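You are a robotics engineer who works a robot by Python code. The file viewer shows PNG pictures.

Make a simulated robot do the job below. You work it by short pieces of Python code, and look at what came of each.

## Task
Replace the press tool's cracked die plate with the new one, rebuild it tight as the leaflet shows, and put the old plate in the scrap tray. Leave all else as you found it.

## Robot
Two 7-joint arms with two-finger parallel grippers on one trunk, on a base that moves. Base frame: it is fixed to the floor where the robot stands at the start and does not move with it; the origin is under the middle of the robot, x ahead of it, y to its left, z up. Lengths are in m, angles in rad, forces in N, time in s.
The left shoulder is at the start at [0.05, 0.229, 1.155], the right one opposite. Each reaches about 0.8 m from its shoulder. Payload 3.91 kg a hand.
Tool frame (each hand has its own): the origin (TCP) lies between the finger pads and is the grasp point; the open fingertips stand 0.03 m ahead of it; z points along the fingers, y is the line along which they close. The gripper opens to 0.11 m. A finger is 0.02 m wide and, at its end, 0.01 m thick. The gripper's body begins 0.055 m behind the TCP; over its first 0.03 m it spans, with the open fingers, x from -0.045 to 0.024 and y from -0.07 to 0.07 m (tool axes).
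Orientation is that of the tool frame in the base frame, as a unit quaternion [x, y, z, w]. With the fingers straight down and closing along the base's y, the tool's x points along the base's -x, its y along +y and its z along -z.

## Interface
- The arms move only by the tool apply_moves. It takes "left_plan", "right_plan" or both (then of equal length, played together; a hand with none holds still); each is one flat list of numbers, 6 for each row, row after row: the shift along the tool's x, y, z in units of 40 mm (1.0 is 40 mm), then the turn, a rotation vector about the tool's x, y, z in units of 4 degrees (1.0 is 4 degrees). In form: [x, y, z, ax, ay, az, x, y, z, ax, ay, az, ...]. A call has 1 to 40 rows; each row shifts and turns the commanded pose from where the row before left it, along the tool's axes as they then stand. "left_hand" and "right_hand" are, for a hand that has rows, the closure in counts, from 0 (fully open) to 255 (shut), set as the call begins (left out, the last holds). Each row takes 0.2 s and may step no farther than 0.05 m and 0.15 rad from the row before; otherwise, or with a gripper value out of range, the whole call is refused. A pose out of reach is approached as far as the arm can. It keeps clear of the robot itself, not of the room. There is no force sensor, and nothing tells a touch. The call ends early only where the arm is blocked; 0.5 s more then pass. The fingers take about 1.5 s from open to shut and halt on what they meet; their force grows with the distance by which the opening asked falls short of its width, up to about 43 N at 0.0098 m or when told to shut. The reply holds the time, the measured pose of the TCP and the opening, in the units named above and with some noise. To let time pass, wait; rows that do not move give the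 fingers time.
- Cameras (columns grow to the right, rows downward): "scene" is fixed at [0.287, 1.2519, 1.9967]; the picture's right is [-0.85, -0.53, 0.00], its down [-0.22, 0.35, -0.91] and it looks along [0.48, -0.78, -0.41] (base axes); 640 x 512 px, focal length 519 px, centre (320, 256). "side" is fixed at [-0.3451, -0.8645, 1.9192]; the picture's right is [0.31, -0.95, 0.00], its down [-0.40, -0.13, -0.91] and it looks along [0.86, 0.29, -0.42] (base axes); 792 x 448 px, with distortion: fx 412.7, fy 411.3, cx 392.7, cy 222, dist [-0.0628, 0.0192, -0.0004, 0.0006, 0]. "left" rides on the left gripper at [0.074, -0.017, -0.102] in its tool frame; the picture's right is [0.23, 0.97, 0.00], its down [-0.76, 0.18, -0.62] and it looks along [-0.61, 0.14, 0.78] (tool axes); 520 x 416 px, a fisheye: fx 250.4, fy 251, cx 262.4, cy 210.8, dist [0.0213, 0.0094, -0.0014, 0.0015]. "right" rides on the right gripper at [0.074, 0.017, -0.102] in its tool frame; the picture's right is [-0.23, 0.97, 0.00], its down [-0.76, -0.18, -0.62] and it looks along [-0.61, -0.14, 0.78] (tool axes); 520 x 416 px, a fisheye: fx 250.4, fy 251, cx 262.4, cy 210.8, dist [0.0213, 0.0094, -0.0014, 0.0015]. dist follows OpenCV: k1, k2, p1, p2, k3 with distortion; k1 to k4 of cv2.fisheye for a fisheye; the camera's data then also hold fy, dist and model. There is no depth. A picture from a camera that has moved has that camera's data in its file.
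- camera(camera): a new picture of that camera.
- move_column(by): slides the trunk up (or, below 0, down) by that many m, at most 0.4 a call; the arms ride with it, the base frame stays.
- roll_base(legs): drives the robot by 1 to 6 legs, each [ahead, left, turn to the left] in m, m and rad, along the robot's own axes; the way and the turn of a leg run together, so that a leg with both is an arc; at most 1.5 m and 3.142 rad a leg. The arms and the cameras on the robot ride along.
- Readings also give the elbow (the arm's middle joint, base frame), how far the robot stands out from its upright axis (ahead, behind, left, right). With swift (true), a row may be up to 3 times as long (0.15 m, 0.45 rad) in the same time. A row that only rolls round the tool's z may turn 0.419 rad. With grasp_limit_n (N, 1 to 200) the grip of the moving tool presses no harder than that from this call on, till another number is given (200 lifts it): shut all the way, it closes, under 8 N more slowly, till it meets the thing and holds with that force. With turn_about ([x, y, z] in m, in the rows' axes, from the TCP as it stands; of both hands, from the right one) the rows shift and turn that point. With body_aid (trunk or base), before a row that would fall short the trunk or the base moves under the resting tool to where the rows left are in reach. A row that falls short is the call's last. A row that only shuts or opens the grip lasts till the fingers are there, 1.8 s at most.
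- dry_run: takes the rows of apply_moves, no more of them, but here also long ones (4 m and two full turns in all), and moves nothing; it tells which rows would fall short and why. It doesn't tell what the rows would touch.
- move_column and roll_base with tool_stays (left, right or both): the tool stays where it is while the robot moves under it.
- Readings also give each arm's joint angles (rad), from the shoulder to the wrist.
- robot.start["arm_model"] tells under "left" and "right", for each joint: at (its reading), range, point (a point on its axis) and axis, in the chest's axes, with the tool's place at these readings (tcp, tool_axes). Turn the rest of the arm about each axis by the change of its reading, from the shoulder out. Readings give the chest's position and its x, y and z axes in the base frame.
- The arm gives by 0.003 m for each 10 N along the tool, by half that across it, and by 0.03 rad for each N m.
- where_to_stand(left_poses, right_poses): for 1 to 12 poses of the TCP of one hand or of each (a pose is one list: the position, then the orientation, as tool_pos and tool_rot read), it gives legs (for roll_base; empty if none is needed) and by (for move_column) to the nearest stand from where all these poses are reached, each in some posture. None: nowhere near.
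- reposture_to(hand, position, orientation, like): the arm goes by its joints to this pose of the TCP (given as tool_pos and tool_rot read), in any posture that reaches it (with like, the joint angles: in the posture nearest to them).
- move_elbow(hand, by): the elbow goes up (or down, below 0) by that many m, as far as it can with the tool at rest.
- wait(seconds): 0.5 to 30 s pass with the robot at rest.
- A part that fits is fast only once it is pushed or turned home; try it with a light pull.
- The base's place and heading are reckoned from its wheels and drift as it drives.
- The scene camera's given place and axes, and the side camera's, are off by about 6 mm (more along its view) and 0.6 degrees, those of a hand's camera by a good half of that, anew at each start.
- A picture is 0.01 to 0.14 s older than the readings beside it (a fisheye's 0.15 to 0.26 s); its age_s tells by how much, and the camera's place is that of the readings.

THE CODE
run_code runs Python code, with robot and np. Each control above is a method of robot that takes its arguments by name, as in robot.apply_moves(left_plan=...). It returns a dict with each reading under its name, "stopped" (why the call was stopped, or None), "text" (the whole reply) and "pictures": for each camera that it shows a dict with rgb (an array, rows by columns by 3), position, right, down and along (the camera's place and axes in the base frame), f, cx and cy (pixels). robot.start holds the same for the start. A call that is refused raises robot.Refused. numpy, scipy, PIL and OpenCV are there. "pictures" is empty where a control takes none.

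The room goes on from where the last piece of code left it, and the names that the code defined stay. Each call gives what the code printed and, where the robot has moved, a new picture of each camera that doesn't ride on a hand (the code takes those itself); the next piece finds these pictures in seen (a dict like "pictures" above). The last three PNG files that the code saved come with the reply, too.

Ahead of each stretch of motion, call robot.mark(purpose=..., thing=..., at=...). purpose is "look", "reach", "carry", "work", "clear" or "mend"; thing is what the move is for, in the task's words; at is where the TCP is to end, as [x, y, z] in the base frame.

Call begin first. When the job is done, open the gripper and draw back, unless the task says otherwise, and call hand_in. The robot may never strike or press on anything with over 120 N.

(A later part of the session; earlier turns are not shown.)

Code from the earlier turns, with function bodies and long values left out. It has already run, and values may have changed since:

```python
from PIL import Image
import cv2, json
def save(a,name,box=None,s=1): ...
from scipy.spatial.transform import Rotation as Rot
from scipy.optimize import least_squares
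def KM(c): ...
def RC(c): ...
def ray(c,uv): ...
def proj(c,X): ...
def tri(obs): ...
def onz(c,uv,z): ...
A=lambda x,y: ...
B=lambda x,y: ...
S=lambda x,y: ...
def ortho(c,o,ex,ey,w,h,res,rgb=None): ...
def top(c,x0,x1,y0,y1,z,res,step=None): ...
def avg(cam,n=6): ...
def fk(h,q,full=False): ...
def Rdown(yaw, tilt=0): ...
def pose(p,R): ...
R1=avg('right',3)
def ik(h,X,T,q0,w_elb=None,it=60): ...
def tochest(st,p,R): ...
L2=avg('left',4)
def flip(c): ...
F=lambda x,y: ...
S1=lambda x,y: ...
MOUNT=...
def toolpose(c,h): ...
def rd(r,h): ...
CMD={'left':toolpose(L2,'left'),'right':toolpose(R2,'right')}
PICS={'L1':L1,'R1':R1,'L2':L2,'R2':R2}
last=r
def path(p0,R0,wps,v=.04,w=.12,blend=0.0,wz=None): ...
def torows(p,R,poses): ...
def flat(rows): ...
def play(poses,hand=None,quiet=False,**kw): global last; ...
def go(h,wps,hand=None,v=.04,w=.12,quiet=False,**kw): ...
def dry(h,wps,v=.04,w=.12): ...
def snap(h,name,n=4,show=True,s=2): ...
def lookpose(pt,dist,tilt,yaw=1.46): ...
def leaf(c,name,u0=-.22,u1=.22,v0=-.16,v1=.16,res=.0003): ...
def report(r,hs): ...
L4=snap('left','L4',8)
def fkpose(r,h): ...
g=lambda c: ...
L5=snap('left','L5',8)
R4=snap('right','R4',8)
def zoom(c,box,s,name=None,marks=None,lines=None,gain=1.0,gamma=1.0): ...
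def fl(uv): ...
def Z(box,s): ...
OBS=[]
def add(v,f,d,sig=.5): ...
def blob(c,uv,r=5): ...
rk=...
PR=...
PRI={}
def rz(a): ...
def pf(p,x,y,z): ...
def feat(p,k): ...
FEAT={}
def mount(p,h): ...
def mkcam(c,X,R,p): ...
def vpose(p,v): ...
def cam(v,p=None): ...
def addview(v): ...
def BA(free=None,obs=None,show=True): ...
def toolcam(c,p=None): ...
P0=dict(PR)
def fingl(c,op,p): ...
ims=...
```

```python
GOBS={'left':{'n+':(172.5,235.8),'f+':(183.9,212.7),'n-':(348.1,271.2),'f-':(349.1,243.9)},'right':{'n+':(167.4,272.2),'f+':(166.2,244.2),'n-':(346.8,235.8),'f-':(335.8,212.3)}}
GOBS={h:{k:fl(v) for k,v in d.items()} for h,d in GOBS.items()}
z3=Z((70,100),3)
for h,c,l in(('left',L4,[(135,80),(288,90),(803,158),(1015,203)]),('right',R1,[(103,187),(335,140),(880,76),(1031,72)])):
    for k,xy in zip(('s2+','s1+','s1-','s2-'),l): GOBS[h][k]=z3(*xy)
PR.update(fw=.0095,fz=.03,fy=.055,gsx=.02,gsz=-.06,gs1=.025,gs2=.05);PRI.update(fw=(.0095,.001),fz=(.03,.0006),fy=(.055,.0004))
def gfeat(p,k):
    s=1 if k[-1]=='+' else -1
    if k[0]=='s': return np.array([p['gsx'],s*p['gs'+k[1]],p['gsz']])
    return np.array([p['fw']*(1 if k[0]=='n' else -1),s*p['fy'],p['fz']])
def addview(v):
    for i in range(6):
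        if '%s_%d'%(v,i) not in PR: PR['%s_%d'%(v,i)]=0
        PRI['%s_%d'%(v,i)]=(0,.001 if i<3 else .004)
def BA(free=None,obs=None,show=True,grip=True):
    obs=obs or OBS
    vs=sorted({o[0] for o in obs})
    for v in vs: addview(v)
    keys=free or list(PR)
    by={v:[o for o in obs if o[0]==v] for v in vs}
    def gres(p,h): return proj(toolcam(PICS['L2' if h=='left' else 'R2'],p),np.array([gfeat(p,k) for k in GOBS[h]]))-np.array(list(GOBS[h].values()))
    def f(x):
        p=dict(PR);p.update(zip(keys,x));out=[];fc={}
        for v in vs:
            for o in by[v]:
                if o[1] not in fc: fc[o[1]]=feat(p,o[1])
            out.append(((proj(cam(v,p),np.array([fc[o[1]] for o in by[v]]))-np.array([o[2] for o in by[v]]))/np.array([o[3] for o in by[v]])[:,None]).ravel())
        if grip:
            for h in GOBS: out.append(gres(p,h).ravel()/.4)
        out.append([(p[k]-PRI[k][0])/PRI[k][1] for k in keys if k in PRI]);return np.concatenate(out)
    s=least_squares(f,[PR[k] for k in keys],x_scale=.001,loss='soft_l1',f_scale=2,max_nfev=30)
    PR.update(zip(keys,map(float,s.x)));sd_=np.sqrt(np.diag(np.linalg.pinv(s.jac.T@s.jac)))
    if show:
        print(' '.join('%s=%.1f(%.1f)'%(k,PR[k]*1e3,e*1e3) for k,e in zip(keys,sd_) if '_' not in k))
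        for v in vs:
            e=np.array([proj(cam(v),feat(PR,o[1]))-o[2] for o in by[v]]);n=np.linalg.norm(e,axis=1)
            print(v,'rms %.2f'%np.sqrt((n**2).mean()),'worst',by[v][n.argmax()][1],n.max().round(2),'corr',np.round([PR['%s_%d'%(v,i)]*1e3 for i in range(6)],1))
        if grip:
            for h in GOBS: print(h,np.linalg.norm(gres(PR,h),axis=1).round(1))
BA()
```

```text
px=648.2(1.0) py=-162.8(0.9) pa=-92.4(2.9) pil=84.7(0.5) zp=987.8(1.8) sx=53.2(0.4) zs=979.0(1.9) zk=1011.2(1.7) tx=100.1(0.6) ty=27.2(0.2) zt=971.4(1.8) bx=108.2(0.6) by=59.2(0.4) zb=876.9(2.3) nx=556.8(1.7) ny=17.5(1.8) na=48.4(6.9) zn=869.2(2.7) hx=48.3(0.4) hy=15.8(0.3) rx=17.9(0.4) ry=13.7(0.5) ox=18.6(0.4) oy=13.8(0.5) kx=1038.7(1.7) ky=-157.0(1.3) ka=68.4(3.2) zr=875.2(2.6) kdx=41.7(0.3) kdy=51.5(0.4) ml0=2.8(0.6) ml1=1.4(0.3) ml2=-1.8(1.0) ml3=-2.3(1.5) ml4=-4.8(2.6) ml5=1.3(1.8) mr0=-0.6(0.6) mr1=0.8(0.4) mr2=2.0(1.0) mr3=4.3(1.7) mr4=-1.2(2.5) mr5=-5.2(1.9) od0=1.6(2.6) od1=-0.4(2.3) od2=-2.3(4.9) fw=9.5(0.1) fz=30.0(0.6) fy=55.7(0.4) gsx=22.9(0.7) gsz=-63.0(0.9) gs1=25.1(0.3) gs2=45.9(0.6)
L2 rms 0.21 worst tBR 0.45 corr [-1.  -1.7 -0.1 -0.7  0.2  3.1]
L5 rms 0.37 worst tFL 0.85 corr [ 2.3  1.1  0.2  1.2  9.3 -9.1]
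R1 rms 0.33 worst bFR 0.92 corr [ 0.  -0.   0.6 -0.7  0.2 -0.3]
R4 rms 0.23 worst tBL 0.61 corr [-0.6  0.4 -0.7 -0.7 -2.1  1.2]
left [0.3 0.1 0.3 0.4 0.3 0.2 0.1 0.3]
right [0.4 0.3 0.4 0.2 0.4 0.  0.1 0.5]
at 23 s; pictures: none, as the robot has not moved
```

```python
src=r'''
import numpy as np,cv2
from scipy.ndimage import map_coordinates
from scipy.sparse import lil_matrix
def RV(v): return cv2.Rodrigues(np.asarray(v,float))[0]
def setframe(n,parent,t=(0,0,0),yaw=0,tilt=(0,0),R0=None):
    FR[n]=(parent,np.eye(3) if R0 is None else R0)
    for k,x in zip('xyzabc',list(t)+list(tilt)+[yaw]): PR[n+'.'+k]=float(x)
def frame(p,n,v=None):
    if n=='world': return np.zeros(3),np.eye(3)
    if n=='tool': return vpose(p,v)
    if n.startswith('tool:'): return vpose(p,n[5:])
    par,R0=FR[n];t0,Q=frame(p,par,v)
    return t0+Q@[p[n+'.x'],p[n+'.y'],p[n+'.z']],Q@RV([p[n+'.a'],p[n+'.b'],0])@RV([0,0,p[n+'.c']])@R0
def fk_(n,k='xyzabc'): return [n+'.'+x for x in k]
def vk(v): return ['%s_%d'%(v,i) for i in range(6)]
UN=(np.arange(24)+.5)/24;US=(np.arange(6)+.5)/6;TH=np.arange(24)/24*2*np.pi
def curves(prim,cl):
    """points, tangents, face-visible flag, in part frame; cl camera in part frame"""
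    k=prim[0];P_=[];T_=[];V=[]
    def line(a,b,vis,U,trim=0):
        a=np.array(a,float);b=np.array(b,float);d=b-a;L=np.linalg.norm(d);u=d/L;tr=min(trim,L*.3)
        P_.append(a+u*tr+np.outer(U,d-2*tr*u));T_.append(np.tile(u,(len(U),1)));V.append(np.full(len(U),vis))
    def circ(x,y,z,r,vis):
        P_.append(np.c_[x+r*np.cos(TH),y+r*np.sin(TH),np.full(24,z)]);T_.append(np.c_[-np.sin(TH),np.cos(TH),np.zeros(24)]);V.append(np.broadcast_to(vis,24))
    if k=='box':
        _,x,y,z0,z1,hx,hy=prim[:7];fl_=prim[7] if len(prim)>7 else 'tbv'
        fx={-1:cl[0]<x-hx,1:cl[0]>x+hx};fy={-1:cl[1]<y-hy,1:cl[1]>y+hy}
        for z,fz,t in((z1,cl[2]>z1,'t'),(z0,cl[2]<z0,'b')):
            for s in(-1,1):
                sil=t.upper() in fl_
                line([x-hx,y+s*hy,z],[x+hx,y+s*hy,z],(t in fl_ and (fz or fy[s])) or (sil and fz!=fy[s]),UN,.003)
                line([x+s*hx,y-hy,z],[x+s*hx,y+hy,z],(t in fl_ and (fz or fx[s])) or (sil and fz!=fx[s]),UN[::2]+1/48,.003)
        for s in(-1,1):
            for t in(-1,1): line([x+s*hx,y+t*hy,z0],[x+s*hx,y+t*hy,z1],'v' in fl_ and fx[s]!=fy[t],US[::2]+1/12,.002)
    elif k=='cyl':
        _,x,y,z0,z1,r=prim[:6];fl_=prim[6] if len(prim)>6 else 'tbs'
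        d=np.array([cl[0]-x,cl[1]-y]);D=np.linalg.norm(d);front=(np.cos(TH)*d[0]+np.sin(TH)*d[1])>r
        circ(x,y,z1,r,(('t' in fl_)&((cl[2]>z1)|front))|(('T' in fl_)&~front));circ(x,y,z0,r,('b' in fl_)&(front|(cl[2]<z0)))
        a=np.arctan2(d[1],d[0]);b=np.arccos(min(r/D,1))
        for s in(-1,1):
            q=[x+r*np.cos(a+s*b),y+r*np.sin(a+s*b)];line(q+[z0],q+[z1],'s' in fl_ and D>2*r,UN[::2]+1/48,.002)
    elif k=='hole':
        _,x,y,z,r=prim;circ(x,y,z,r,cl[2]>z)
    elif k=='rect':
        _,x,y,z,hx,hy=prim
        for s in(-1,1):
            line([x-hx,y+s*hy,z],[x+hx,y+s*hy,z],cl[2]>z,US,.001);line([x+s*hx,y-hy,z],[x+s*hx,y+hy,z],cl[2]>z,US[::2]+1/12,.001)
    elif k=='line':
        line(prim[1],prim[2],True,UN)
    return np.concatenate(P_),np.concatenate(T_),np.concatenate(V).astype(bool)
def hits(prim,o,X,m=0.0,eps=.0015):
    """does the segment o->X pass through the solid (grown by m)"""
    d=X-o;L=np.linalg.norm(d,axis=1);d=d/L[:,None];d=np.where(np.abs(d)<1e-9,1e-9,d)
    if prim[0]=='box':
        _,x,y,z0,z1,hx,hy=prim[:7];a=(np.array([x-hx-m,y-hy-m,z0-m])-o)/d;b=(np.array([x+hx+m,y+hy+m,z1+m])-o)/d
        t0=np.minimum(a,b).max(1);t1=np.maximum(a,b).min(1)
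    elif prim[0]=='cyl':
        _,x,y,z0,z1,r=prim[:6];a=(z0-m-o[2])/d[:,2];b=(z1+m-o[2])/d[:,2];e=o[:2]-[x,y]
        A_=(d[:,:2]**2).sum(1);B_=d[:,:2]@e;D=B_**2-A_*(e@e-(r+m)**2);sq=np.sqrt(np.maximum(D,0))
        t0=np.maximum(np.minimum(a,b),(-B_-sq)/A_);t1=np.where(D>0,np.minimum(np.maximum(a,b),(-B_+sq)/A_),-1)
    else: return np.zeros(len(X),bool)
    return (t0<t1)&(t1>0)&(t0<L-eps)
def gripsolids(op):
    o=op/2;out=[('box',-.01,0,-.15,-.054,.036,.062)]
    for s in(-1,1): out+=[('box',0,s*(o+.006),-.06,.031,.0105,.0065),('box',0,s*(o+.009),-.06,.005,.0105,.0105),('box',0,s*(o+.012),-.07,-.045,.018,.016)]
    return out
def viewpts(p,v,sel=None,full=False):
    c=cam(v,p);out=[]
    for i,(part,fr) in enumerate(PICS[v]['parts']):
        if sel is not None and i not in sel: continue
        t,R=frame(p,fr,v);cl=R.T@(c['position']-t)
        for j,prim in enumerate(PARTS[part](p)):
            if sel is not None and j not in sel[i]: continue
            X,T,V=curves(prim,cl)
            if sel is not None: out.append(X[sel[i][j]]@R.T+t)
            else: out.append((i,j,X@R.T+t,T@R.T,V))
    return c,out
def visible(p,v,m=.0012):
    c,L=viewpts(p,v);sol=[]
    for i,(part,fr) in enumerate(PICS[v]['parts']):
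        t,R=frame(p,fr,v)
        for j,prim in enumerate(PARTS[part](p)):
            if prim[0] in('box','cyl'): sol.append((i,j,t,R,prim))
    t,R=vpose(p,v)
    sol+=[(-1,0,t,R,g) for g in gripsolids(PICS[v].get('open',.11))]+[(-1,0)+tuple(s) for s in PICS[v].get('occ',[])]
    X=np.concatenate([l[2] for l in L]);T=np.concatenate([l[3] for l in L]);V=np.concatenate([l[4] for l in L])
    ids=np.concatenate([np.c_[np.full(len(l[2]),l[0]),np.full(len(l[2]),l[1]),np.arange(len(l[2]))] for l in L])
    for i,j,t,R,prim in sol:
        own=(ids[:,0]==i)&(ids[:,1]==j);o=R.T@(c['position']-t);Xl=(X-t)@R
        V&=own|~(hits(prim,o,Xl,-.0002,.001)|hits(prim,o,Xl,m,.012))
    uv=proj(c,X);tg=proj(c,X+T*.001)-uv;ln=np.linalg.norm(tg,axis=1);tg/=ln[:,None]+1e-9
    V&=(uv[:,0]>4)&(uv[:,0]<515)&(uv[:,1]>3)&(uv[:,1]<412)&(np.hypot(uv[:,0]-c['cx'],uv[:,1]-c['cy'])<285)
    V&=ln>.25*250*.001/np.linalg.norm(X-c['position'],axis=1)
    for b in PICS[v].get('mask',[]):
        f=fl(uv);V&=~((f[:,0]>b[0])&(f[:,0]<b[2])&(f[:,1]>b[1])&(f[:,1]<b[3]))
    return ids[V],uv[V],tg[V]
def measure(v,rad=2.5,thr=5,use=None):
    ids,uv,tg=visible(PR,v);img=PICS[v]['rgb'].astype(float)
    if use is not None:
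        k=np.array([PICS[v]['parts'][i][0] in use for i in ids[:,0]]);ids,uv,tg=ids[k],uv[k],tg[k]
    n=np.c_[-tg[:,1],tg[:,0]];s=np.arange(-rad-1.5,rad+1.51,.25)
    Q=uv[:,None,None]+n[:,None,None]*s[None,:,None,None]+tg[:,None,None]*np.array([-.8,0,.8])[None,None,:,None]
    I=np.stack([map_coordinates(img[...,k],[Q[...,1],Q[...,0]],order=1,mode='nearest').mean(2) for k in range(3)],-1)
    G=np.linalg.norm(I[:,4:]-I[:,:-4],axis=2)/np.sqrt(3);sg=s[2:-2]
    pk=(G>=np.roll(G,1,1))&(G>=np.roll(G,-1,1))&(np.abs(sg)<=rad)
    sc_=np.where(pk,np.sqrt(G)*np.exp(-.5*(sg/(rad*.6))**2),0);b=sc_.argmax(1);g=G[np.arange(len(b)),b]
    W=np.clip(G-.6*g[:,None],0,None)*(np.abs(sg[None]-sg[b][:,None])<=1.01);d=(W*sg).sum(1)/(W.sum(1)+1e-9)
    ok=(sc_.max(1)>0)&(g>thr);ids=ids[ok];sel={}
    for i,j,k in ids: sel.setdefault(i,{}).setdefault(j,[]).append(k)
    EM[v]=dict(sel=sel,ids=ids,m=(uv+n*d[:,None])[ok],n=n[ok],w=np.clip(g[ok]/25,.35,1))
def eres(p,v):
    e=EM[v];c,X=viewpts(p,v,e['sel']);return ((proj(c,np.concatenate(X))-e['m'])*e['n']).sum(1)
def gres(p,h): return proj(toolcam(PICS['L2' if h=='left' else 'R2'],p),np.array([gfeat(p,k) for k in GOBS[h]]))-np.array(list(GOBS[h].values()))
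def fit(vs,free,rads=(3,2,1.5),use=None,show=True,grip=False,sig=.8,own=True,extra=None,it=3):
    for v in vs: addview(v)
    keys=list(dict.fromkeys(list(free)+([k for v in vs for k in vk(v)] if own else [])))
    owner={k:v for v in vs for k in vk(v) if not any(FR[f][0]=='tool:'+v for f in FR)}
    for rad in rads:
        for v in vs: measure(v,rad,use=use)
        for _ in range(it):
            blocks=[(v,(lambda p,v=v:eres(p,v)*EM[v]['w']/sig),True) for v in vs]
            if grip: blocks+=[(None,lambda p:np.concatenate([gres(p,h).ravel()/.4 for h in GOBS]),False)]
            if extra: blocks+=[(None,extra,False)]
            blocks+=[(None,lambda p:np.array([(p[k]-PRI[k][0])/PRI[k][1] for k in keys if k in PRI]),False)]
            H=np.eye(len(keys))*1e3;b=np.zeros(len(keys))
            for v,f,rob in blocks:
                r0=f(PR);J=np.zeros((len(r0),len(keys)))
                if len(r0)==0: continue
                for i,k in enumerate(keys):
                    if v is not None and owner.get(k,v)!=v: continue
                    p=dict(PR);p[k]+=1e-5;J[:,i]=(f(p)-r0)/1e-5
                w=1/(1+(r0*sig/(.3*rad))**2) if rob else np.ones(len(r0))
                H+=J.T@(J*w[:,None]);b+=J.T@(r0*w)
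            dx=-np.linalg.solve(H,b)
            for k,d in zip(keys,dx): PR[k]+=float(d)
    sd_=np.sqrt(np.diag(np.linalg.inv(H)))
    if show:
        print(' '.join('%s=%.2f(%.2f)'%(k,PR[k]*1e3,e*1e3) for k,e in zip(keys,sd_) if '_' not in k))
        for v in vs:
            e=eres(PR,v);print(v,'n',len(e),'med %.2f'%np.median(np.abs(e)),'corr',np.round([PR[k]*1e3 for k in vk(v)],1),'sd',np.round([sd_[keys.index(k)]*1e3 for k in vk(v)],1) if own else '')
def over(v,box=None,s=None,name=None,meas=False,**kw):
    ids,uv,tg=visible(PR,v)
    if box is None:
        f=fl(uv);box=(max(0,int(f[:,0].min())-10),max(0,int(f[:,1].min())-10),min(520,int(f[:,0].max())+10),min(416,int(f[:,1].max())+10))
    s=s or max(2,int(1250/max(box[2]-box[0],box[3]-box[1])))
    return zoom(PICS[v],box,s,name or v+'o.png',marks=[(uv,(255,0,0))]+([(EM[v]['m'],(0,255,0))] if meas else []),**kw)
def err(v):
    """true minus commanded"""
    X,R=vpose(PR,v);c=PICS[v]['cmd'];return X-c[0],R@c[1].T
def deg(R): return np.degrees(Rot.from_matrix(R).as_rotvec())
'''
open('ef.py','w').write(src);FR={};EM={};PARTS={};exec(src)
setframe('press','world',(PR['px'],PR['py'],PR['zb']),PR['pa'])
setframe('top','press',(0,0,PR['zt']-PR['zb']))
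setframe('new','world',(PR['nx'],PR['ny'],PR['zn']),PR['na'])
setframe('rack','world',(PR['kx'],PR['ky'],PR['zr']),PR['ka'])
PR.update(bt=.022,pr=.007,ph=.111,spr=.013,sph=.064,tt=.018,ht=.012,kr=.012,kh=.04,shr=.005,shh=.007,dx=.06,dy=.027,dt=.014,gt=.006,st=.01,dr=.0045,sr=.0035,orr=.0033,rhx=.0065,rhy=.0033,Kx=.105,Ky=.075,Kt=.02,Kox=0,Koy=0)
PARTS['base']=lambda p:[('box',0,0,-p['bt'],0,p['bx'],p['by'],'tv')]
PARTS['pillars']=lambda p:[('cyl',s*p['pil'],0,0,p['ph']-.002,p['pr'],'Ts') for s in(-1,1)]
PARTS['springs']=lambda p:[('cyl',s*p['pil'],0,0,p['sph'],p['spr'],'s') for s in(-1,1)]
PARTS['top']=lambda p:[('box',0,0,-p['tt'],0,p['tx'],p['ty'],'tv'),('box',0,0,-p['tt']-p['ht'],-p['tt'],p['tx'],p['ty'],'bv'),('cyl',0,0,0,p['kh']-.0015,p['kr'],'Ts')]+[('cyl',s*p['sx'],0,0,p['shh'],p['shr'],'Tbs') for s in(-1,1)]
def holes(p,z=0): return [q for s in(-1,1) for q in(('hole',s*p['hx'],-s*p['hy'],z,p['dr']),('hole',s*p['hx'],s*p['hy'],z,p['sr']),('hole',s*p['ox'],s*p['oy'],z,p['orr']),('rect',s*p['rx'],-s*p['ry'],z,p['rhx'],p['rhy']))]
PARTS['die']=lambda p:[('box',0,0,-p['dt'],0,p['dx'],p['dy'],'tv')]+holes(p)
PARTS['stack']=lambda p:[('box',0,0,0,p['dt']+p['gt']+p['st'],p['dx'],p['dy'],'')]
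PR.update(rr0=.0045,rr1=.0075,rr2=.0033,rr3=.0036,rr4=.0045)
def rackprims(p):
    h=lambda i,j,r:('hole',(j-2)*p['kdx'],(1-i)*p['kdy'],0,r)
    return [('box',p['Kox'],p['Koy'],-p['Kt'],0,p['Kx'],p['Ky'],'tv'),h(0,0,p['rr0']),h(0,1,p['rr0']),h(0,2,p['rr1']),h(0,3,p['rr1'])]+[h(1,j,p['rr2']) for j in range(4)]+[h(2,0,p['rr3']),h(2,1,p['rr3']),h(2,4,p['rr4'])]+[('rect',(j-2)*p['kdx'],-p['kdy'],0,p['rhx'],p['rhy']) for j in(2,3)]
PARTS['rack']=rackprims
WHOLE=[('base','press'),('pillars','press'),('springs','press'),('stack','press'),('top','top'),('die','new'),('rack','rack')]
for v in('L2','L5','R1','R4'): PICS[v]['parts']=WHOLE
over('R1',(150,160,450,310));over('R4',(0,200,390,390));over('L5',(170,180,420,416))
```

```text
at 23 s; pictures: R1o.png, R4o.png, L5o.png
```

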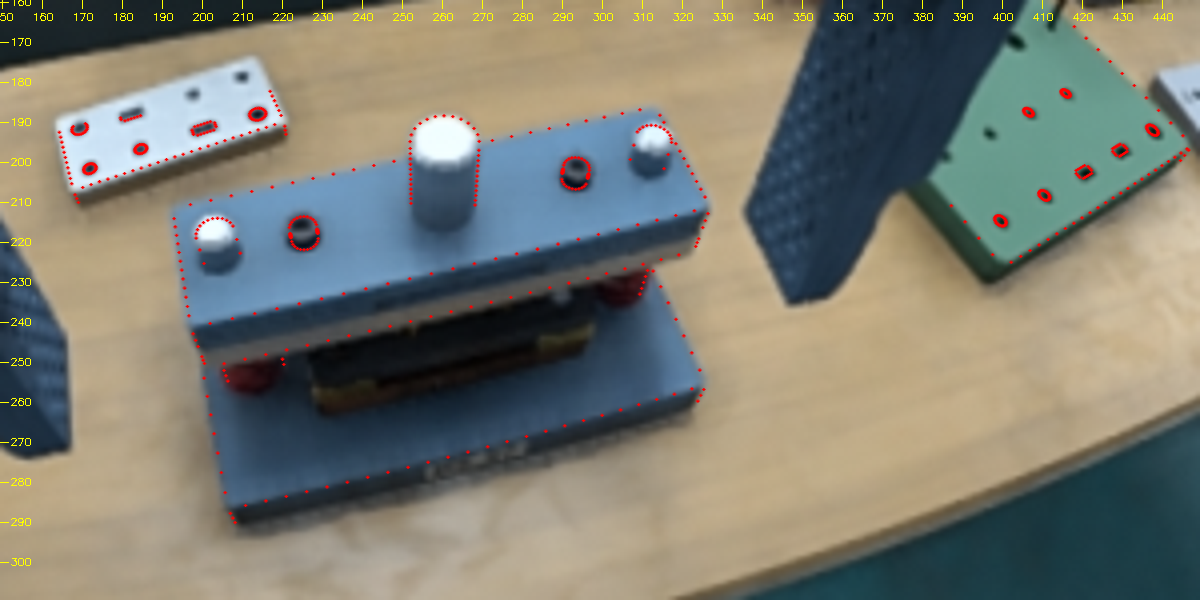

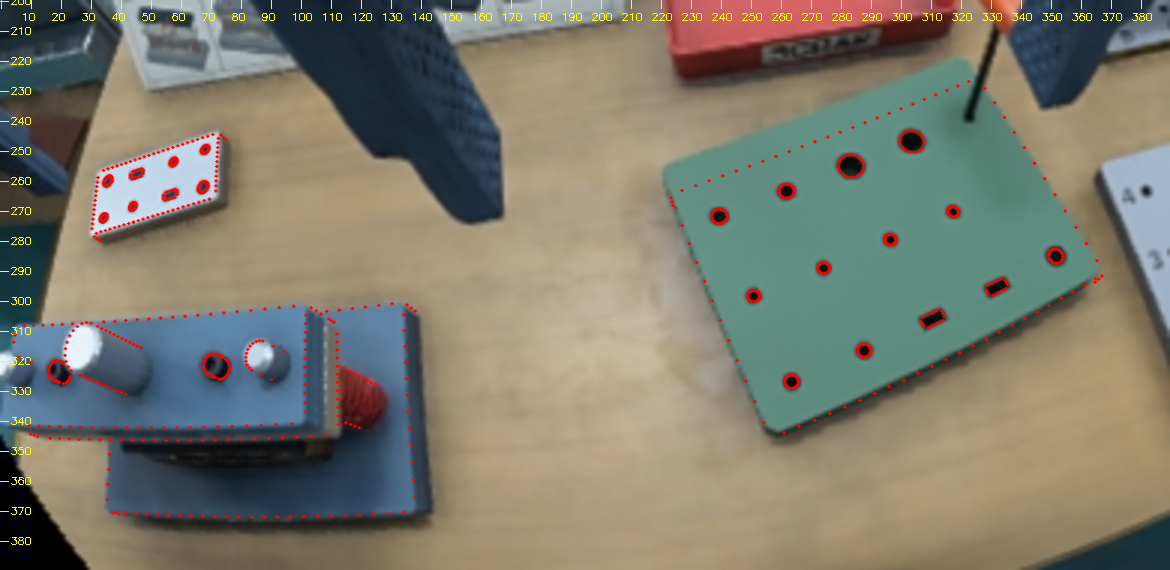

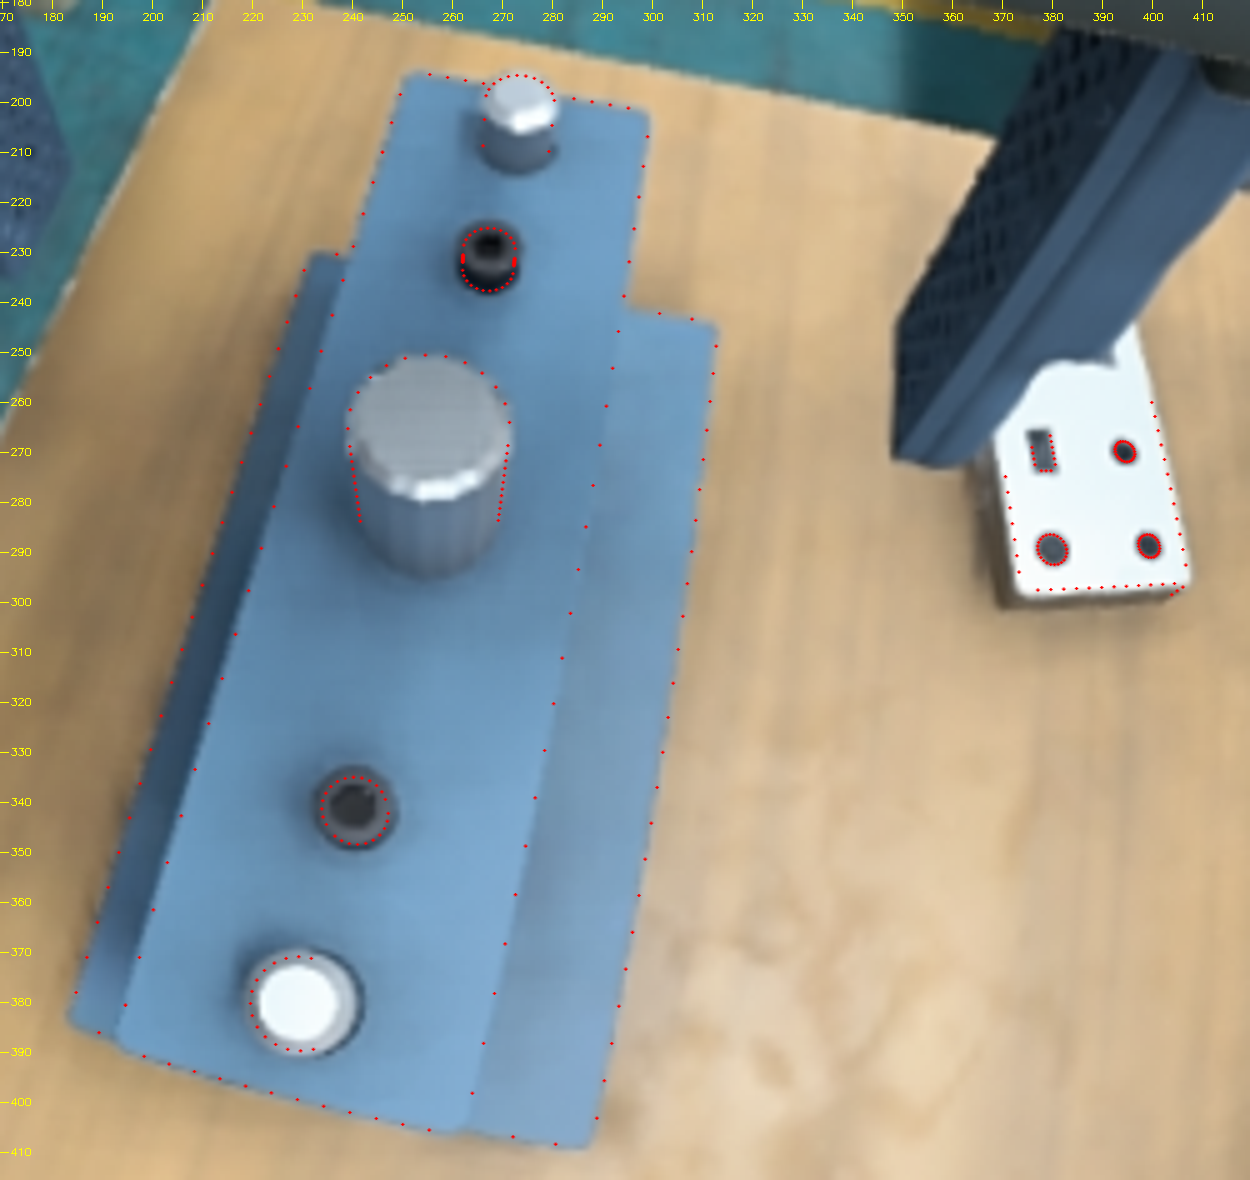

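```python
def gripsolids(op):
    o=op/2;out=[('box',-.011,0,-.15,-.0565,.035,.058)]
    for s in(-1,1): out+=[('box',0,s*(o+.006),-.06,.031,.0105,.0065),('box',0,s*(o+.009),-.06,.005,.0105,.0105),('box',0,s*(o+.012),-.07,-.052,.016,.014)]
    return out
PR.update(shr=.006,pr=.0077,Ky=.081,Koy=.009,Kx=.104)
MK=['m%s%d'%(h,i) for h in 'lr' for i in range(6)];GK=['fw','fz','fy','gsx','gsz','gs1','gs2']
DK=['bx','by','pil','ph','pr','tx','ty','tt','ht','kr','kh','sx','shr','shh','dx','dy','hx','hy','ox','oy','rx','ry','dr','sr','orr','rhx','rhy','kdx','kdy','Kx','Ky','Kox','Koy','rr0','rr1','rr2','rr3','rr4']
for k in DK: PRI[k]=(PR[k],.002)
PR['zbench']=.855
fit(['L2','L5','R1','R4'],MK+GK+DK+['od0','od1','od2']+fk_('press','xyzc')+fk_('top','xyzc')+fk_('new','xyzc')+fk_('rack','xyzc'),grip=True)
over('L2',(170,200,520,400),meas=True);over('L5',(170,180,420,416),meas=True)
X,E=err('L5');print(X*1e3,deg(E))
```

```text
ml0=2.48(0.50) ml1=1.39(0.29) ml2=-1.76(0.82) ml3=-2.30(1.41) ml4=-2.76(2.22) ml5=1.54(1.69) mr0=-1.00(0.48) mr1=0.80(0.31) mr2=2.05(0.81) mr3=4.64(1.48) mr4=0.77(2.20) mr5=-5.02(1.73) fw=9.52(0.11) fz=29.98(0.56) fy=55.60(0.29) gsx=22.67(0.59) gsz=-62.93(0.79) gs1=25.09(0.29) gs2=45.87(0.52) bx=108.35(0.48) by=59.26(0.28) pil=84.48(0.40) ph=110.59(0.79) pr=7.34(0.23) tx=100.29(0.41) ty=27.42(0.14) tt=19.48(1.44) ht=13.47(1.44) kr=11.55(0.18) kh=39.66(0.53) sx=53.19(0.23) shr=6.52(0.07) shh=5.42(0.45) dx=61.21(0.31) dy=28.61(0.20) hx=48.23(0.25) hy=15.69(0.16) ox=18.73(0.22) oy=13.64(0.22) rx=17.61(0.30) ry=13.73(0.24) dr=4.46(0.14) sr=3.77(0.14) orr=3.68(0.14) rhx=6.94(0.23) rhy=3.61(0.15) kdx=41.50(0.19) kdy=51.25(0.23) Kx=104.60(0.58) Ky=83.49(0.41) Kox=0.22(0.43) Koy=10.57(0.26) rr0=4.84(0.16) rr1=7.74(0.18) rr2=3.55(0.11) rr3=3.88(0.14) rr4=5.75(0.27) od0=3.02(2.06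) od1=0.08(1.85) od2=0.01(4.21) press.x=648.65(0.79) press.y=-163.48(0.76) press.z=878.00(1.73) press.c=-93.77(2.67) top.x=-0.39(0.20) top.y=0.18(0.18) top.z=94.59(0.66) top.c=0.29(1.89) new.x=557.30(1.16) new.y=16.91(1.28) new.z=868.45(1.91) new.c=50.82(3.40) rack.x=1038.18(1.29) rack.y=-157.87(1.07) rack.z=876.85(1.81) rack.c=68.51(2.51)
L2 n 862 med 0.12 corr [-1.  -1.5  0.2 -1.9 -1.7  3.1] sd [0.8 0.7 0.6 2.2 2.  2.3]
L5 n 366 med 0.19 corr [ 1.8  0.7  0.5  0.7  5.3 -7.9] sd [0.7 0.7 0.6 2.1 2.9 2.4]
R1 n 767 med 0.10 corr [ 0.   0.   0.1 -1.5 -1.7  0.2] sd [1.  1.  0.6 2.2 1.9 3.6]
R4 n 926 med 0.10 corr [-0.9  0.7 -0.8 -1.3 -2.6  1. ] sd [0.9 0.8 0.7 2.2 2.  2.5]
[ 0.5387 -0.0359  1.3674] [ 0.1586 -0.0701 -0.6771]
at 23 s; pictures: L2o.png, L5o.png
```

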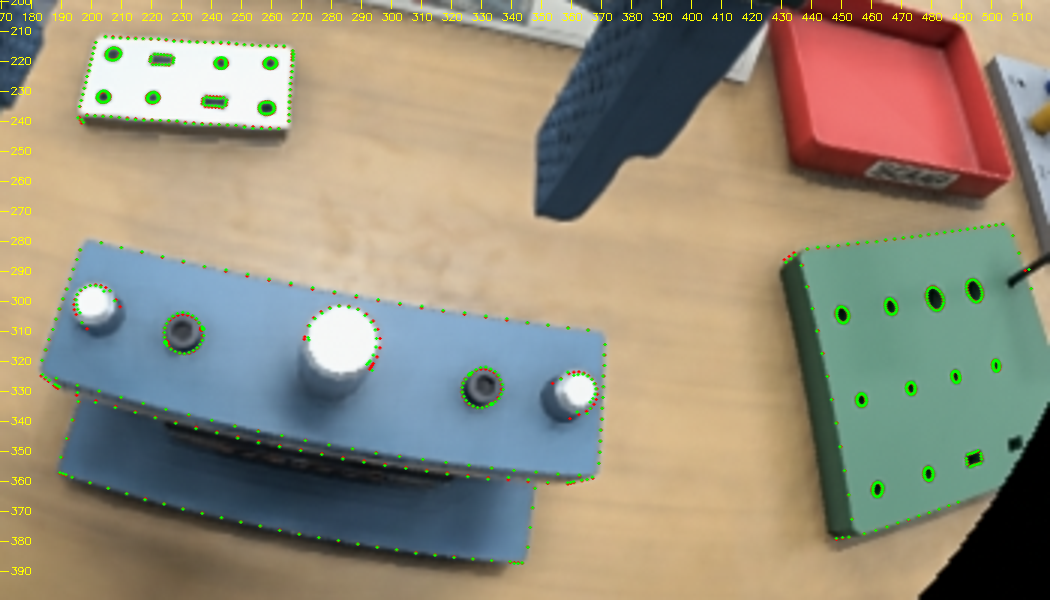

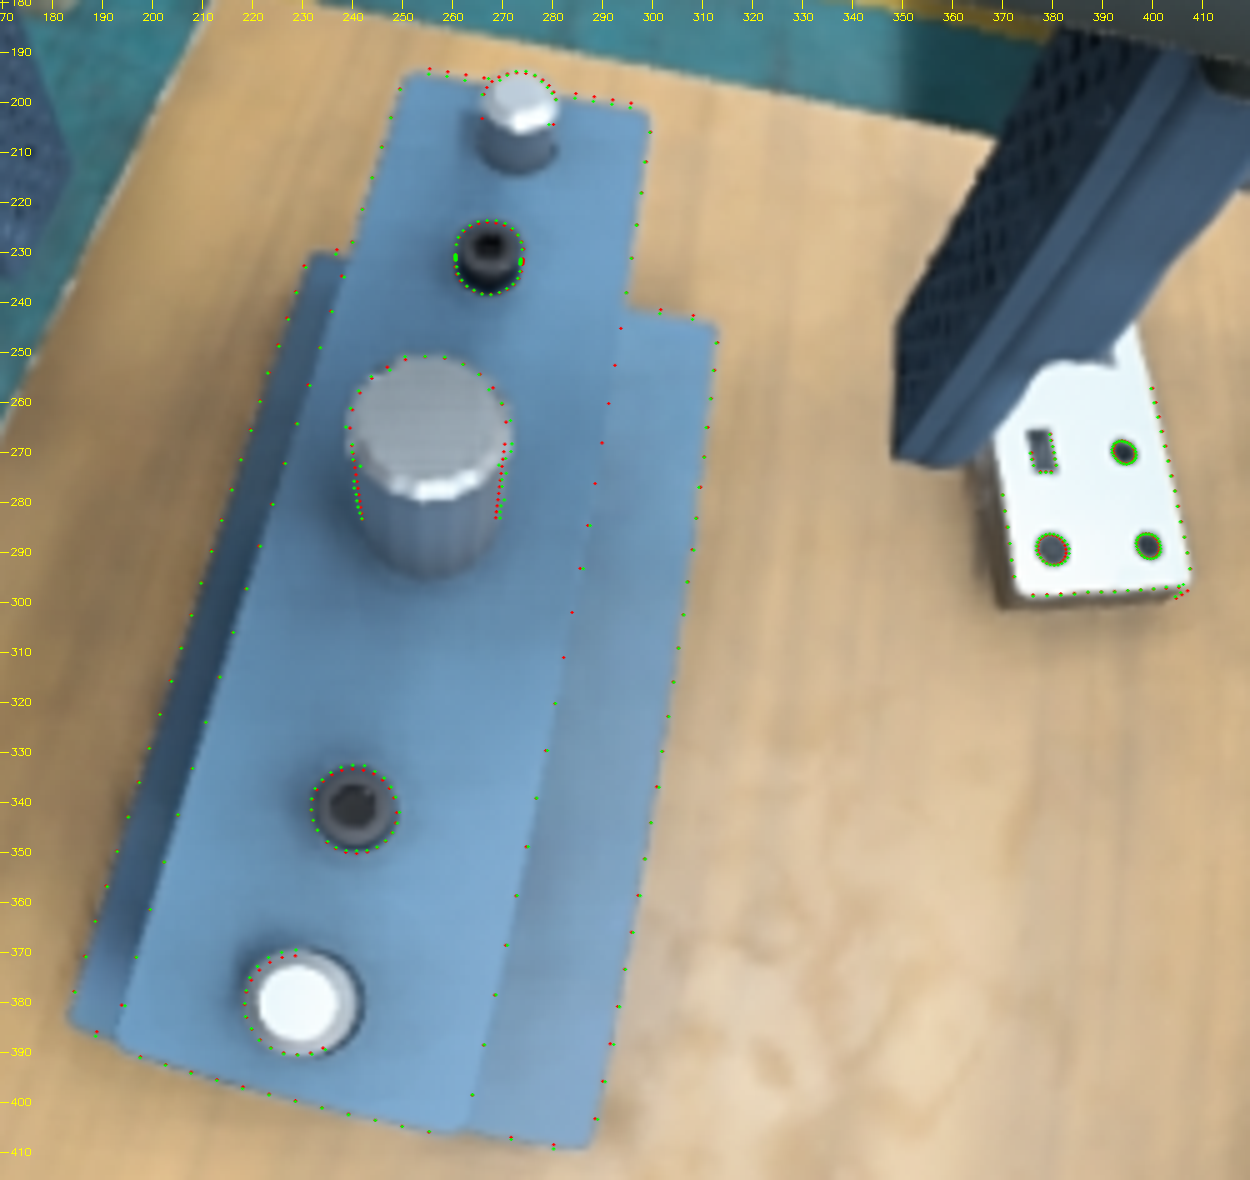

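```python
ERR={'left':err('L5'),'right':(np.zeros(3),np.eye(3))}
def cm(h,X,R):
    e,E=ERR[h];return np.array(X)-e,E.T@R
def W(fr,x,y,z):
    t,R=frame(PR,fr);return t+R@[x,y,z]
def cnt(op): return int(round(255*(1-op/.11)))
gT=(W('top',0,0,-.009),Rdown(np.pi+PR['press.c']))
robot.mark(purpose="reach",thing="press tool's top unit",at=list(gT[0]))
a=cm('left',*gT)
go('left',[(a[0]+[0,0,.05],a[1],.03),(a[0],a[1],.018)],hand=cnt(.075))
def look(h,v,parts,free=(),n=4,rads=(4,2.5,1.5),use=None,seterr=True,ov=True,**kw):
    c=snap(h,v,n,show=False);c['parts']=list(parts);c['tp']=toolpose(c,h);c['rd']={k:x for k,x in last.items() if k not in('pictures','text')};addview(v)
    e,E=ERR[h];X=CMD[h][0]+e;R=E@CMD[h][1]
    for k,x in zip(vk(v),np.r_[X-c['tp'][0],Rot.from_matrix(R@c['tp'][1].T).as_rotvec()]): PR[k]=float(x)
    fit([v],list(free),rads=rads,use=use,**kw)
    e,E=err(v);print(v,'true',vpose(PR,v)[0],'true-cmd',(e*1e3).round(2),deg(E).round(2))
    if seterr: ERR[h]=(e,E)
    if ov: over(v)
    return c
L6=look('left','L6',WHOLE)
save(flip(L6),'l.png',s=2)
```

```text
left t 24.2 pos [ 0.6459 -0.1645  0.9624] err mm [-1.8 -1.3  0.2] deg [-0.06  0.17 -0.46] open 0.0755 q [ 1.14  0.61 -1.5   1.96 -1.96  1.54 -0.21] chest z 1.2792
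L6 cam-tool [ 0.6455 -0.1632  0.9631] vs cmd mm [-2.2  0.   0.9] deg [-0.04  0.16 -0.18]

L6 n 243 med 0.22 corr [ 2.  -1.9  1.2  2.7  4.4  1.5] sd [0.2 0.1 0.5 1.7 1.9 1.1]
L6 true [ 0.6475 -0.1651  0.9643] true-cmd [-0.25 -1.86  2.08] [ 0.12  0.41 -0.1 ]
at 24 s; pictures: scene, side, L6o.png, l.png
```

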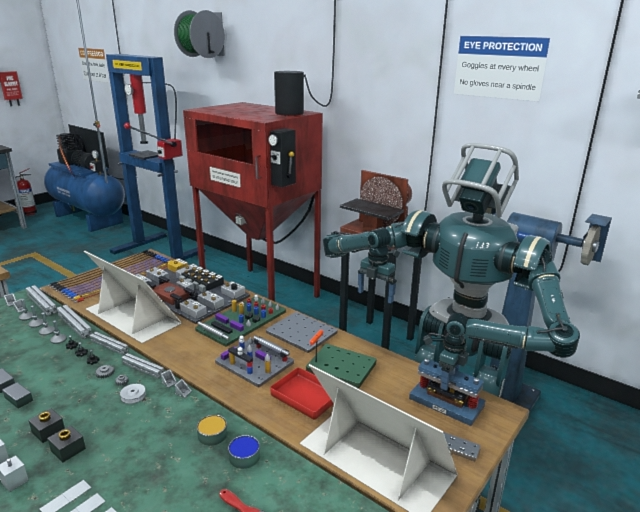

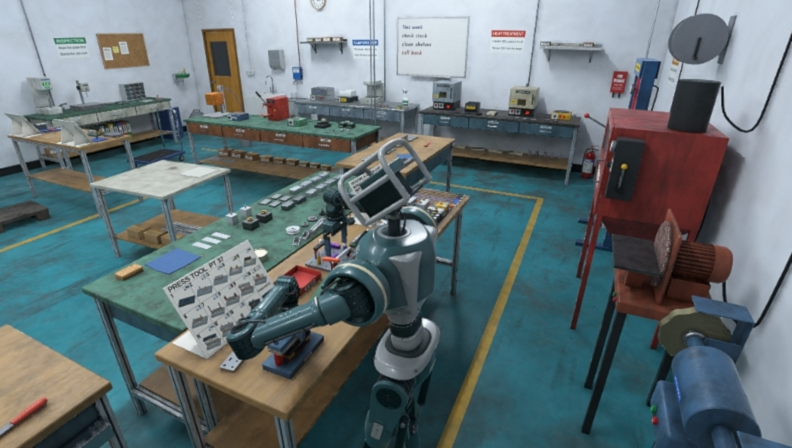

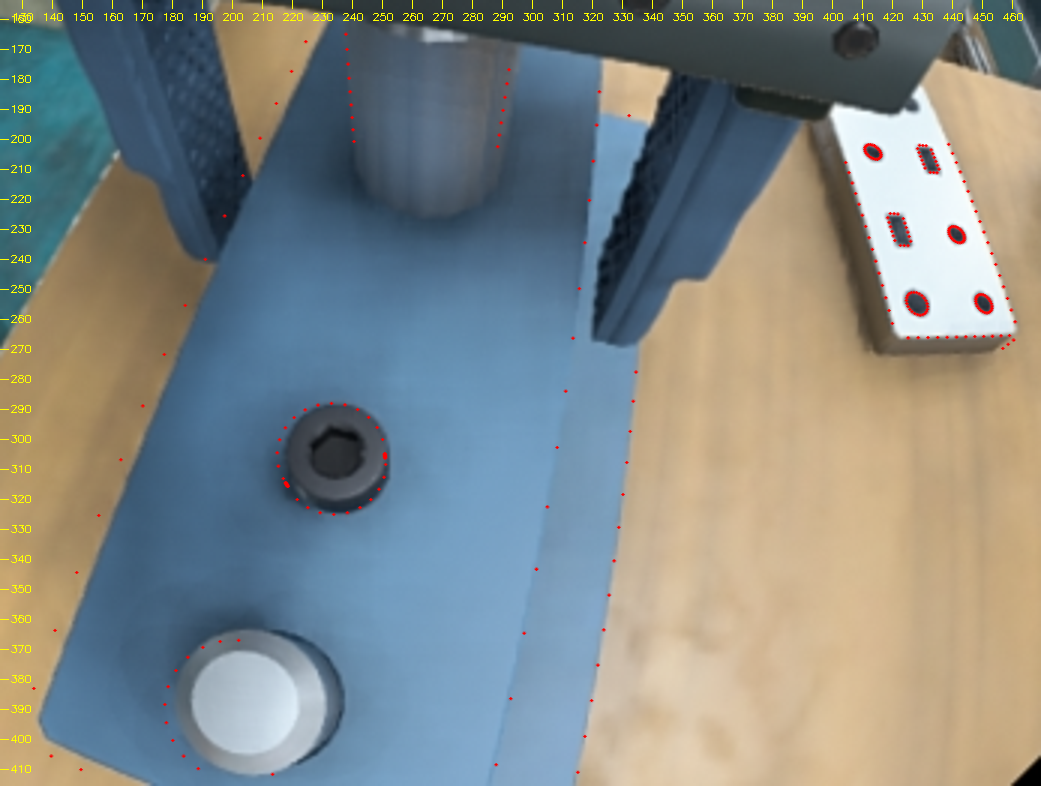

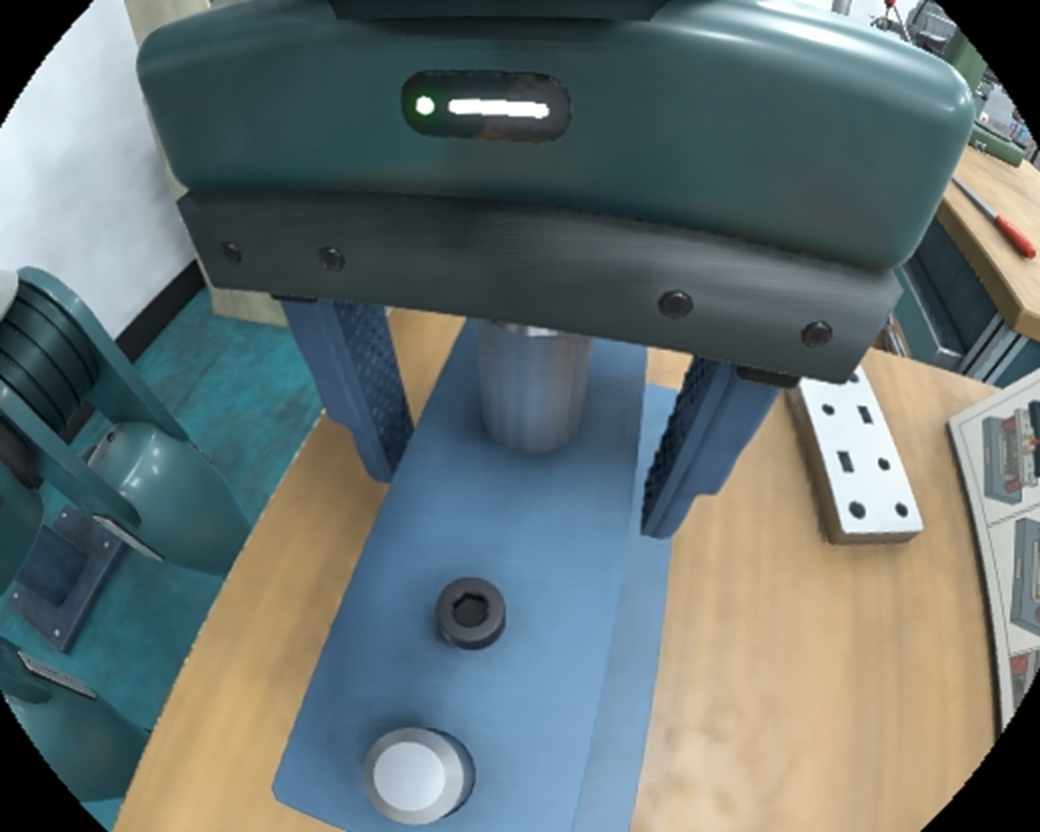

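```python
fit(['L6'],[],rads=(9,6,4,2.5))
fit(['L2','L5','R1','R4','L6'],MK+GK+DK+['od0','od1','od2']+fk_('press','xyzc')+fk_('top','xyzc')+fk_('new','xyzc')+fk_('rack','xyzc'),grip=True)
over('L6',meas=True)
ERR['left']=err('L6');print(ERR['left'][0]*1e3,deg(ERR['left'][1]))
def rel(v,fr):
    X,R=vpose(PR,v);t,Q=frame(PR,fr,v);return (Q.T@(X-t)*1e3).round(2),Rot.from_matrix(Q.T@R@Rdown(0).T).as_euler('xyz',degrees=True).round(2)
print(rel('L6','top'))
```

```text
L6 n 294 med 0.21 corr [ 2.8 -2.4  3.6 -2.   1.2  2.6] sd [0.1 0.1 0.2 1.2 1.6 1. ]
ml0=2.67(0.46) ml1=1.37(0.27) ml2=-1.81(0.80) ml3=-2.49(1.34) ml4=-3.63(2.02) ml5=1.37(1.64) mr0=-0.82(0.45) mr1=0.80(0.31) mr2=2.00(0.79) mr3=4.56(1.46) mr4=-0.01(2.09) mr5=-4.96(1.71) fw=9.54(0.11) fz=29.98(0.56) fy=55.65(0.27) gsx=22.81(0.58) gsz=-63.01(0.78) gs1=25.09(0.28) gs2=45.89(0.50) bx=109.04(0.43) by=59.63(0.24) pil=84.92(0.36) ph=110.78(0.71) pr=7.87(0.11) tx=101.05(0.36) ty=27.54(0.12) tt=19.53(1.44) ht=13.53(1.44) kr=11.87(0.17) kh=39.66(0.52) sx=53.56(0.20) shr=6.57(0.06) shh=6.05(0.39) dx=61.63(0.28) dy=28.78(0.17) hx=48.58(0.22) hy=15.82(0.14) ox=18.86(0.18) oy=13.79(0.18) rx=17.77(0.25) ry=13.84(0.19) dr=4.63(0.13) sr=3.89(0.12) orr=3.81(0.11) rhx=6.97(0.20) rhy=3.67(0.13) kdx=41.79(0.17) kdy=51.63(0.21) Kx=105.30(0.55) Ky=84.11(0.38) Kox=0.22(0.43) Koy=10.65(0.27) rr0=4.88(0.16) rr1=7.80(0.18) rr2=3.58(0.11) rr3=3.90(0.14) rr4=5.78(0.28) od0=1.08(2.00) od1=-0.54(1.80) od2=0.04(4.19) press.x=647.21(0.68) press.y=-162.50(0.60) press.z=874.97(1.47) press.c=-94.37(2.49) top.x=-0.42(0.19) top.y=0.17(0.14) top.z=95.12(0.61) top.c=-0.01(1.73) new.x=555.11(1.02) new.y=19.46(1.04) new.z=865.37(1.59) new.c=50.69(3.11) rack.x=1039.42(1.14) rack.y=-156.88(0.96) rack.z=873.67(1.58) rack.c=67.94(2.39)
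L2 n 857 med 0.12 corr [-2.4 -0.9 -0.2 -2.  -1.   2.7] sd [0.7 0.6 0.6 2.1 1.9 2. ]
L5 n 367 med 0.17 corr [ 1.1  1.7 -0.3  1.4  6.  -8.9] sd [0.6 0.6 0.6 1.9 2.7 2.2]
R1 n 765 med 0.10 corr [ 0.  -0.  -0.2 -1.5 -1.1  0.1] sd [1.  1.  0.6 2.1 1.9 3.6]
R4 n 925 med 0.10 corr [-0.5  0.6 -1.2 -0.9 -2.7  0.5] sd [0.8 0.7 0.7 2.1 1.9 2.4]
L6 n 292 med 0.13 corr [ 1.8 -1.4  2.  -1.5  0.3  1.8] sd [0.6 0.6 0.7 2.  2.4 2.1]
[-0.4297 -1.3871  2.916 ] [-0.1218  0.1809 -0.0764]
(array([ 0.72, -2.26, -4.95]), array([   0.3 ,   -0.23, -179.36]))
at 24 s; pictures: L6o.png
```

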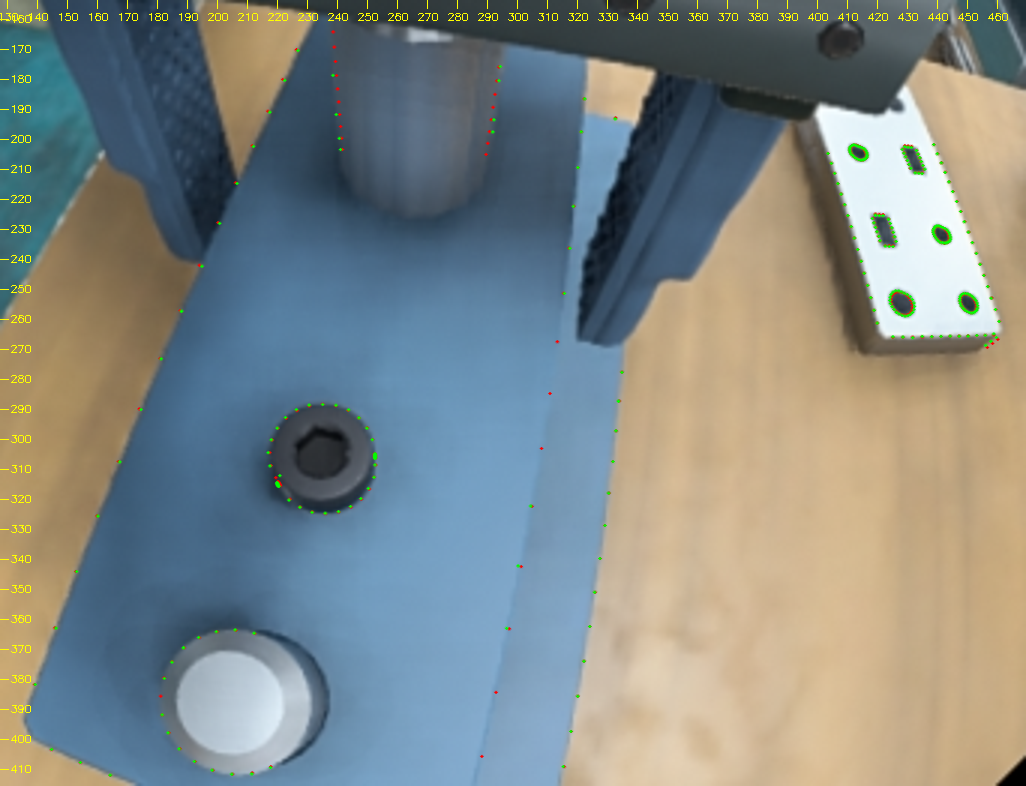

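```python
gT=(W('top',0,0,-.009),Rdown(np.pi+PR['press.c']))
go('left',[cm('left',*gT)])
L7=look('left','L7',WHOLE,rads=(7,4,2.5,1.5),ov=False);print(rel('L7','top'))
```

```text
left t 24.8 pos [ 0.645  -0.161   0.9587] err mm [-2.2 -0.1  0.5] deg [ 0.1   0.06 -0.17] open 0.0755 q [ 1.14  0.62 -1.51  1.95 -1.97  1.52 -0.23] chest z 1.2792
L7 cam-tool [ 0.6447 -0.1613  0.9581] vs cmd mm [-2.5 -0.4 -0.1] deg [-0.01  0.02 -0.1 ]

L7 n 277 med 0.14 corr [ 2.5 -1.8  1.9 -4.   2.7  6.6] sd [0.1 0.1 0.2 1.2 1.6 1. ]
L7 true [ 0.6472 -0.1632  0.96  ] true-cmd [-0.06 -2.25  1.83] [-0.23  0.17  0.28]
(array([  0.45,  -0.82, -10.08]), array([   0.11,    0.02, -179.64]))
at 25 s; pictures: scene, side
```

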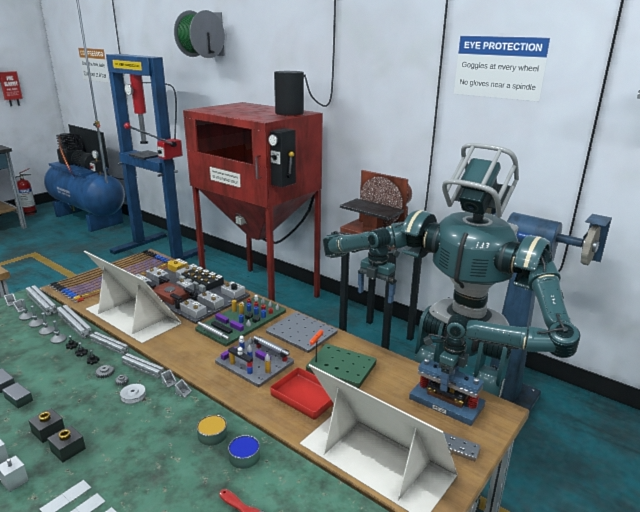

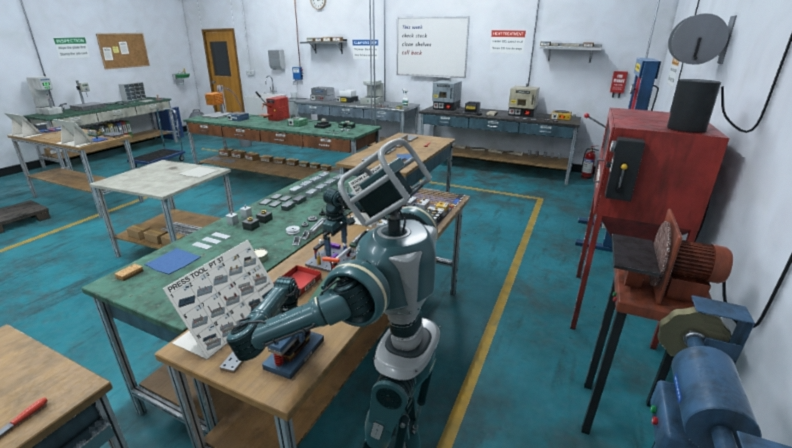

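```python
def grip(h,x,n=1,**kw): return play({h:[CMD[h]]*n},{h:x},**kw)
go('left',[cm('left',*gT)],quiet=True)
grip('left',255)
L8=look('left','L8',WHOLE,rads=(5,2.5,1.5),ov=False);print(rel('L8','top'))
robot.mark(purpose="carry",thing="press tool's top unit (lift off the pillars)",at=list(gT[0]+[0,0,.01]))
go('left',[(CMD['left'][0]+[0,0,.010],None,.004)])
L9=snap('left','L9');R5=snap('right','R5',show=False)
Image.fromarray(np.hstack([zoom(R4,(0,280,160,390),4),zoom(R5,(0,280,160,390),4)])).save('b.png')
```

```text
left t 26.6 pos [ 0.6452 -0.1608  0.9606] err mm [-1.7 -0.8  1.4] deg [-0.12  0.05 -0.16] open 0.0559 q [ 1.14  0.62 -1.51  1.95 -1.96  1.52 -0.23] chest z 1.2792
L8 cam-tool [ 0.6453 -0.1614  0.9601] vs cmd mm [-1.6 -1.3  0.9] deg [-0.22  0.06 -0.16]

L8 n 274 med 0.11 corr [ 1.1 -0.8 -0.1 -2.3 -0.2  1.5] sd [0.1 0.1 0.2 1.3 1.6 1. ]
L8 true [ 0.6463 -0.1622  0.96  ] true-cmd [-0.54 -2.13  0.78] [-0.36  0.04 -0.08]
(array([ -0.49,   0.07, -10.05]), array([  0.11,   0.14, 179.65]))
left t 27.8 pos [ 0.645  -0.1604  0.9607] err mm [-1.9 -0.4 -8.5] deg [-0.01  0.05 -0.16] open 0.0559 q [ 1.14  0.62 -1.51  1.96 -1.96  1.53 -0.23] chest z 1.2796
L9 cam-tool [ 0.6443 -0.1618  0.9603] vs cmd mm [-2.5 -1.8 -8.9] deg [-0.09  0.07 -0.14]
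R5 cam-tool [ 0.9482 -0.2089  1.1732] vs cmd mm [-2.2  3.2  0.6] deg [-0.13 -0.15 -0.02]
at 28 s; pictures: scene, side, L9.png, b.png
```

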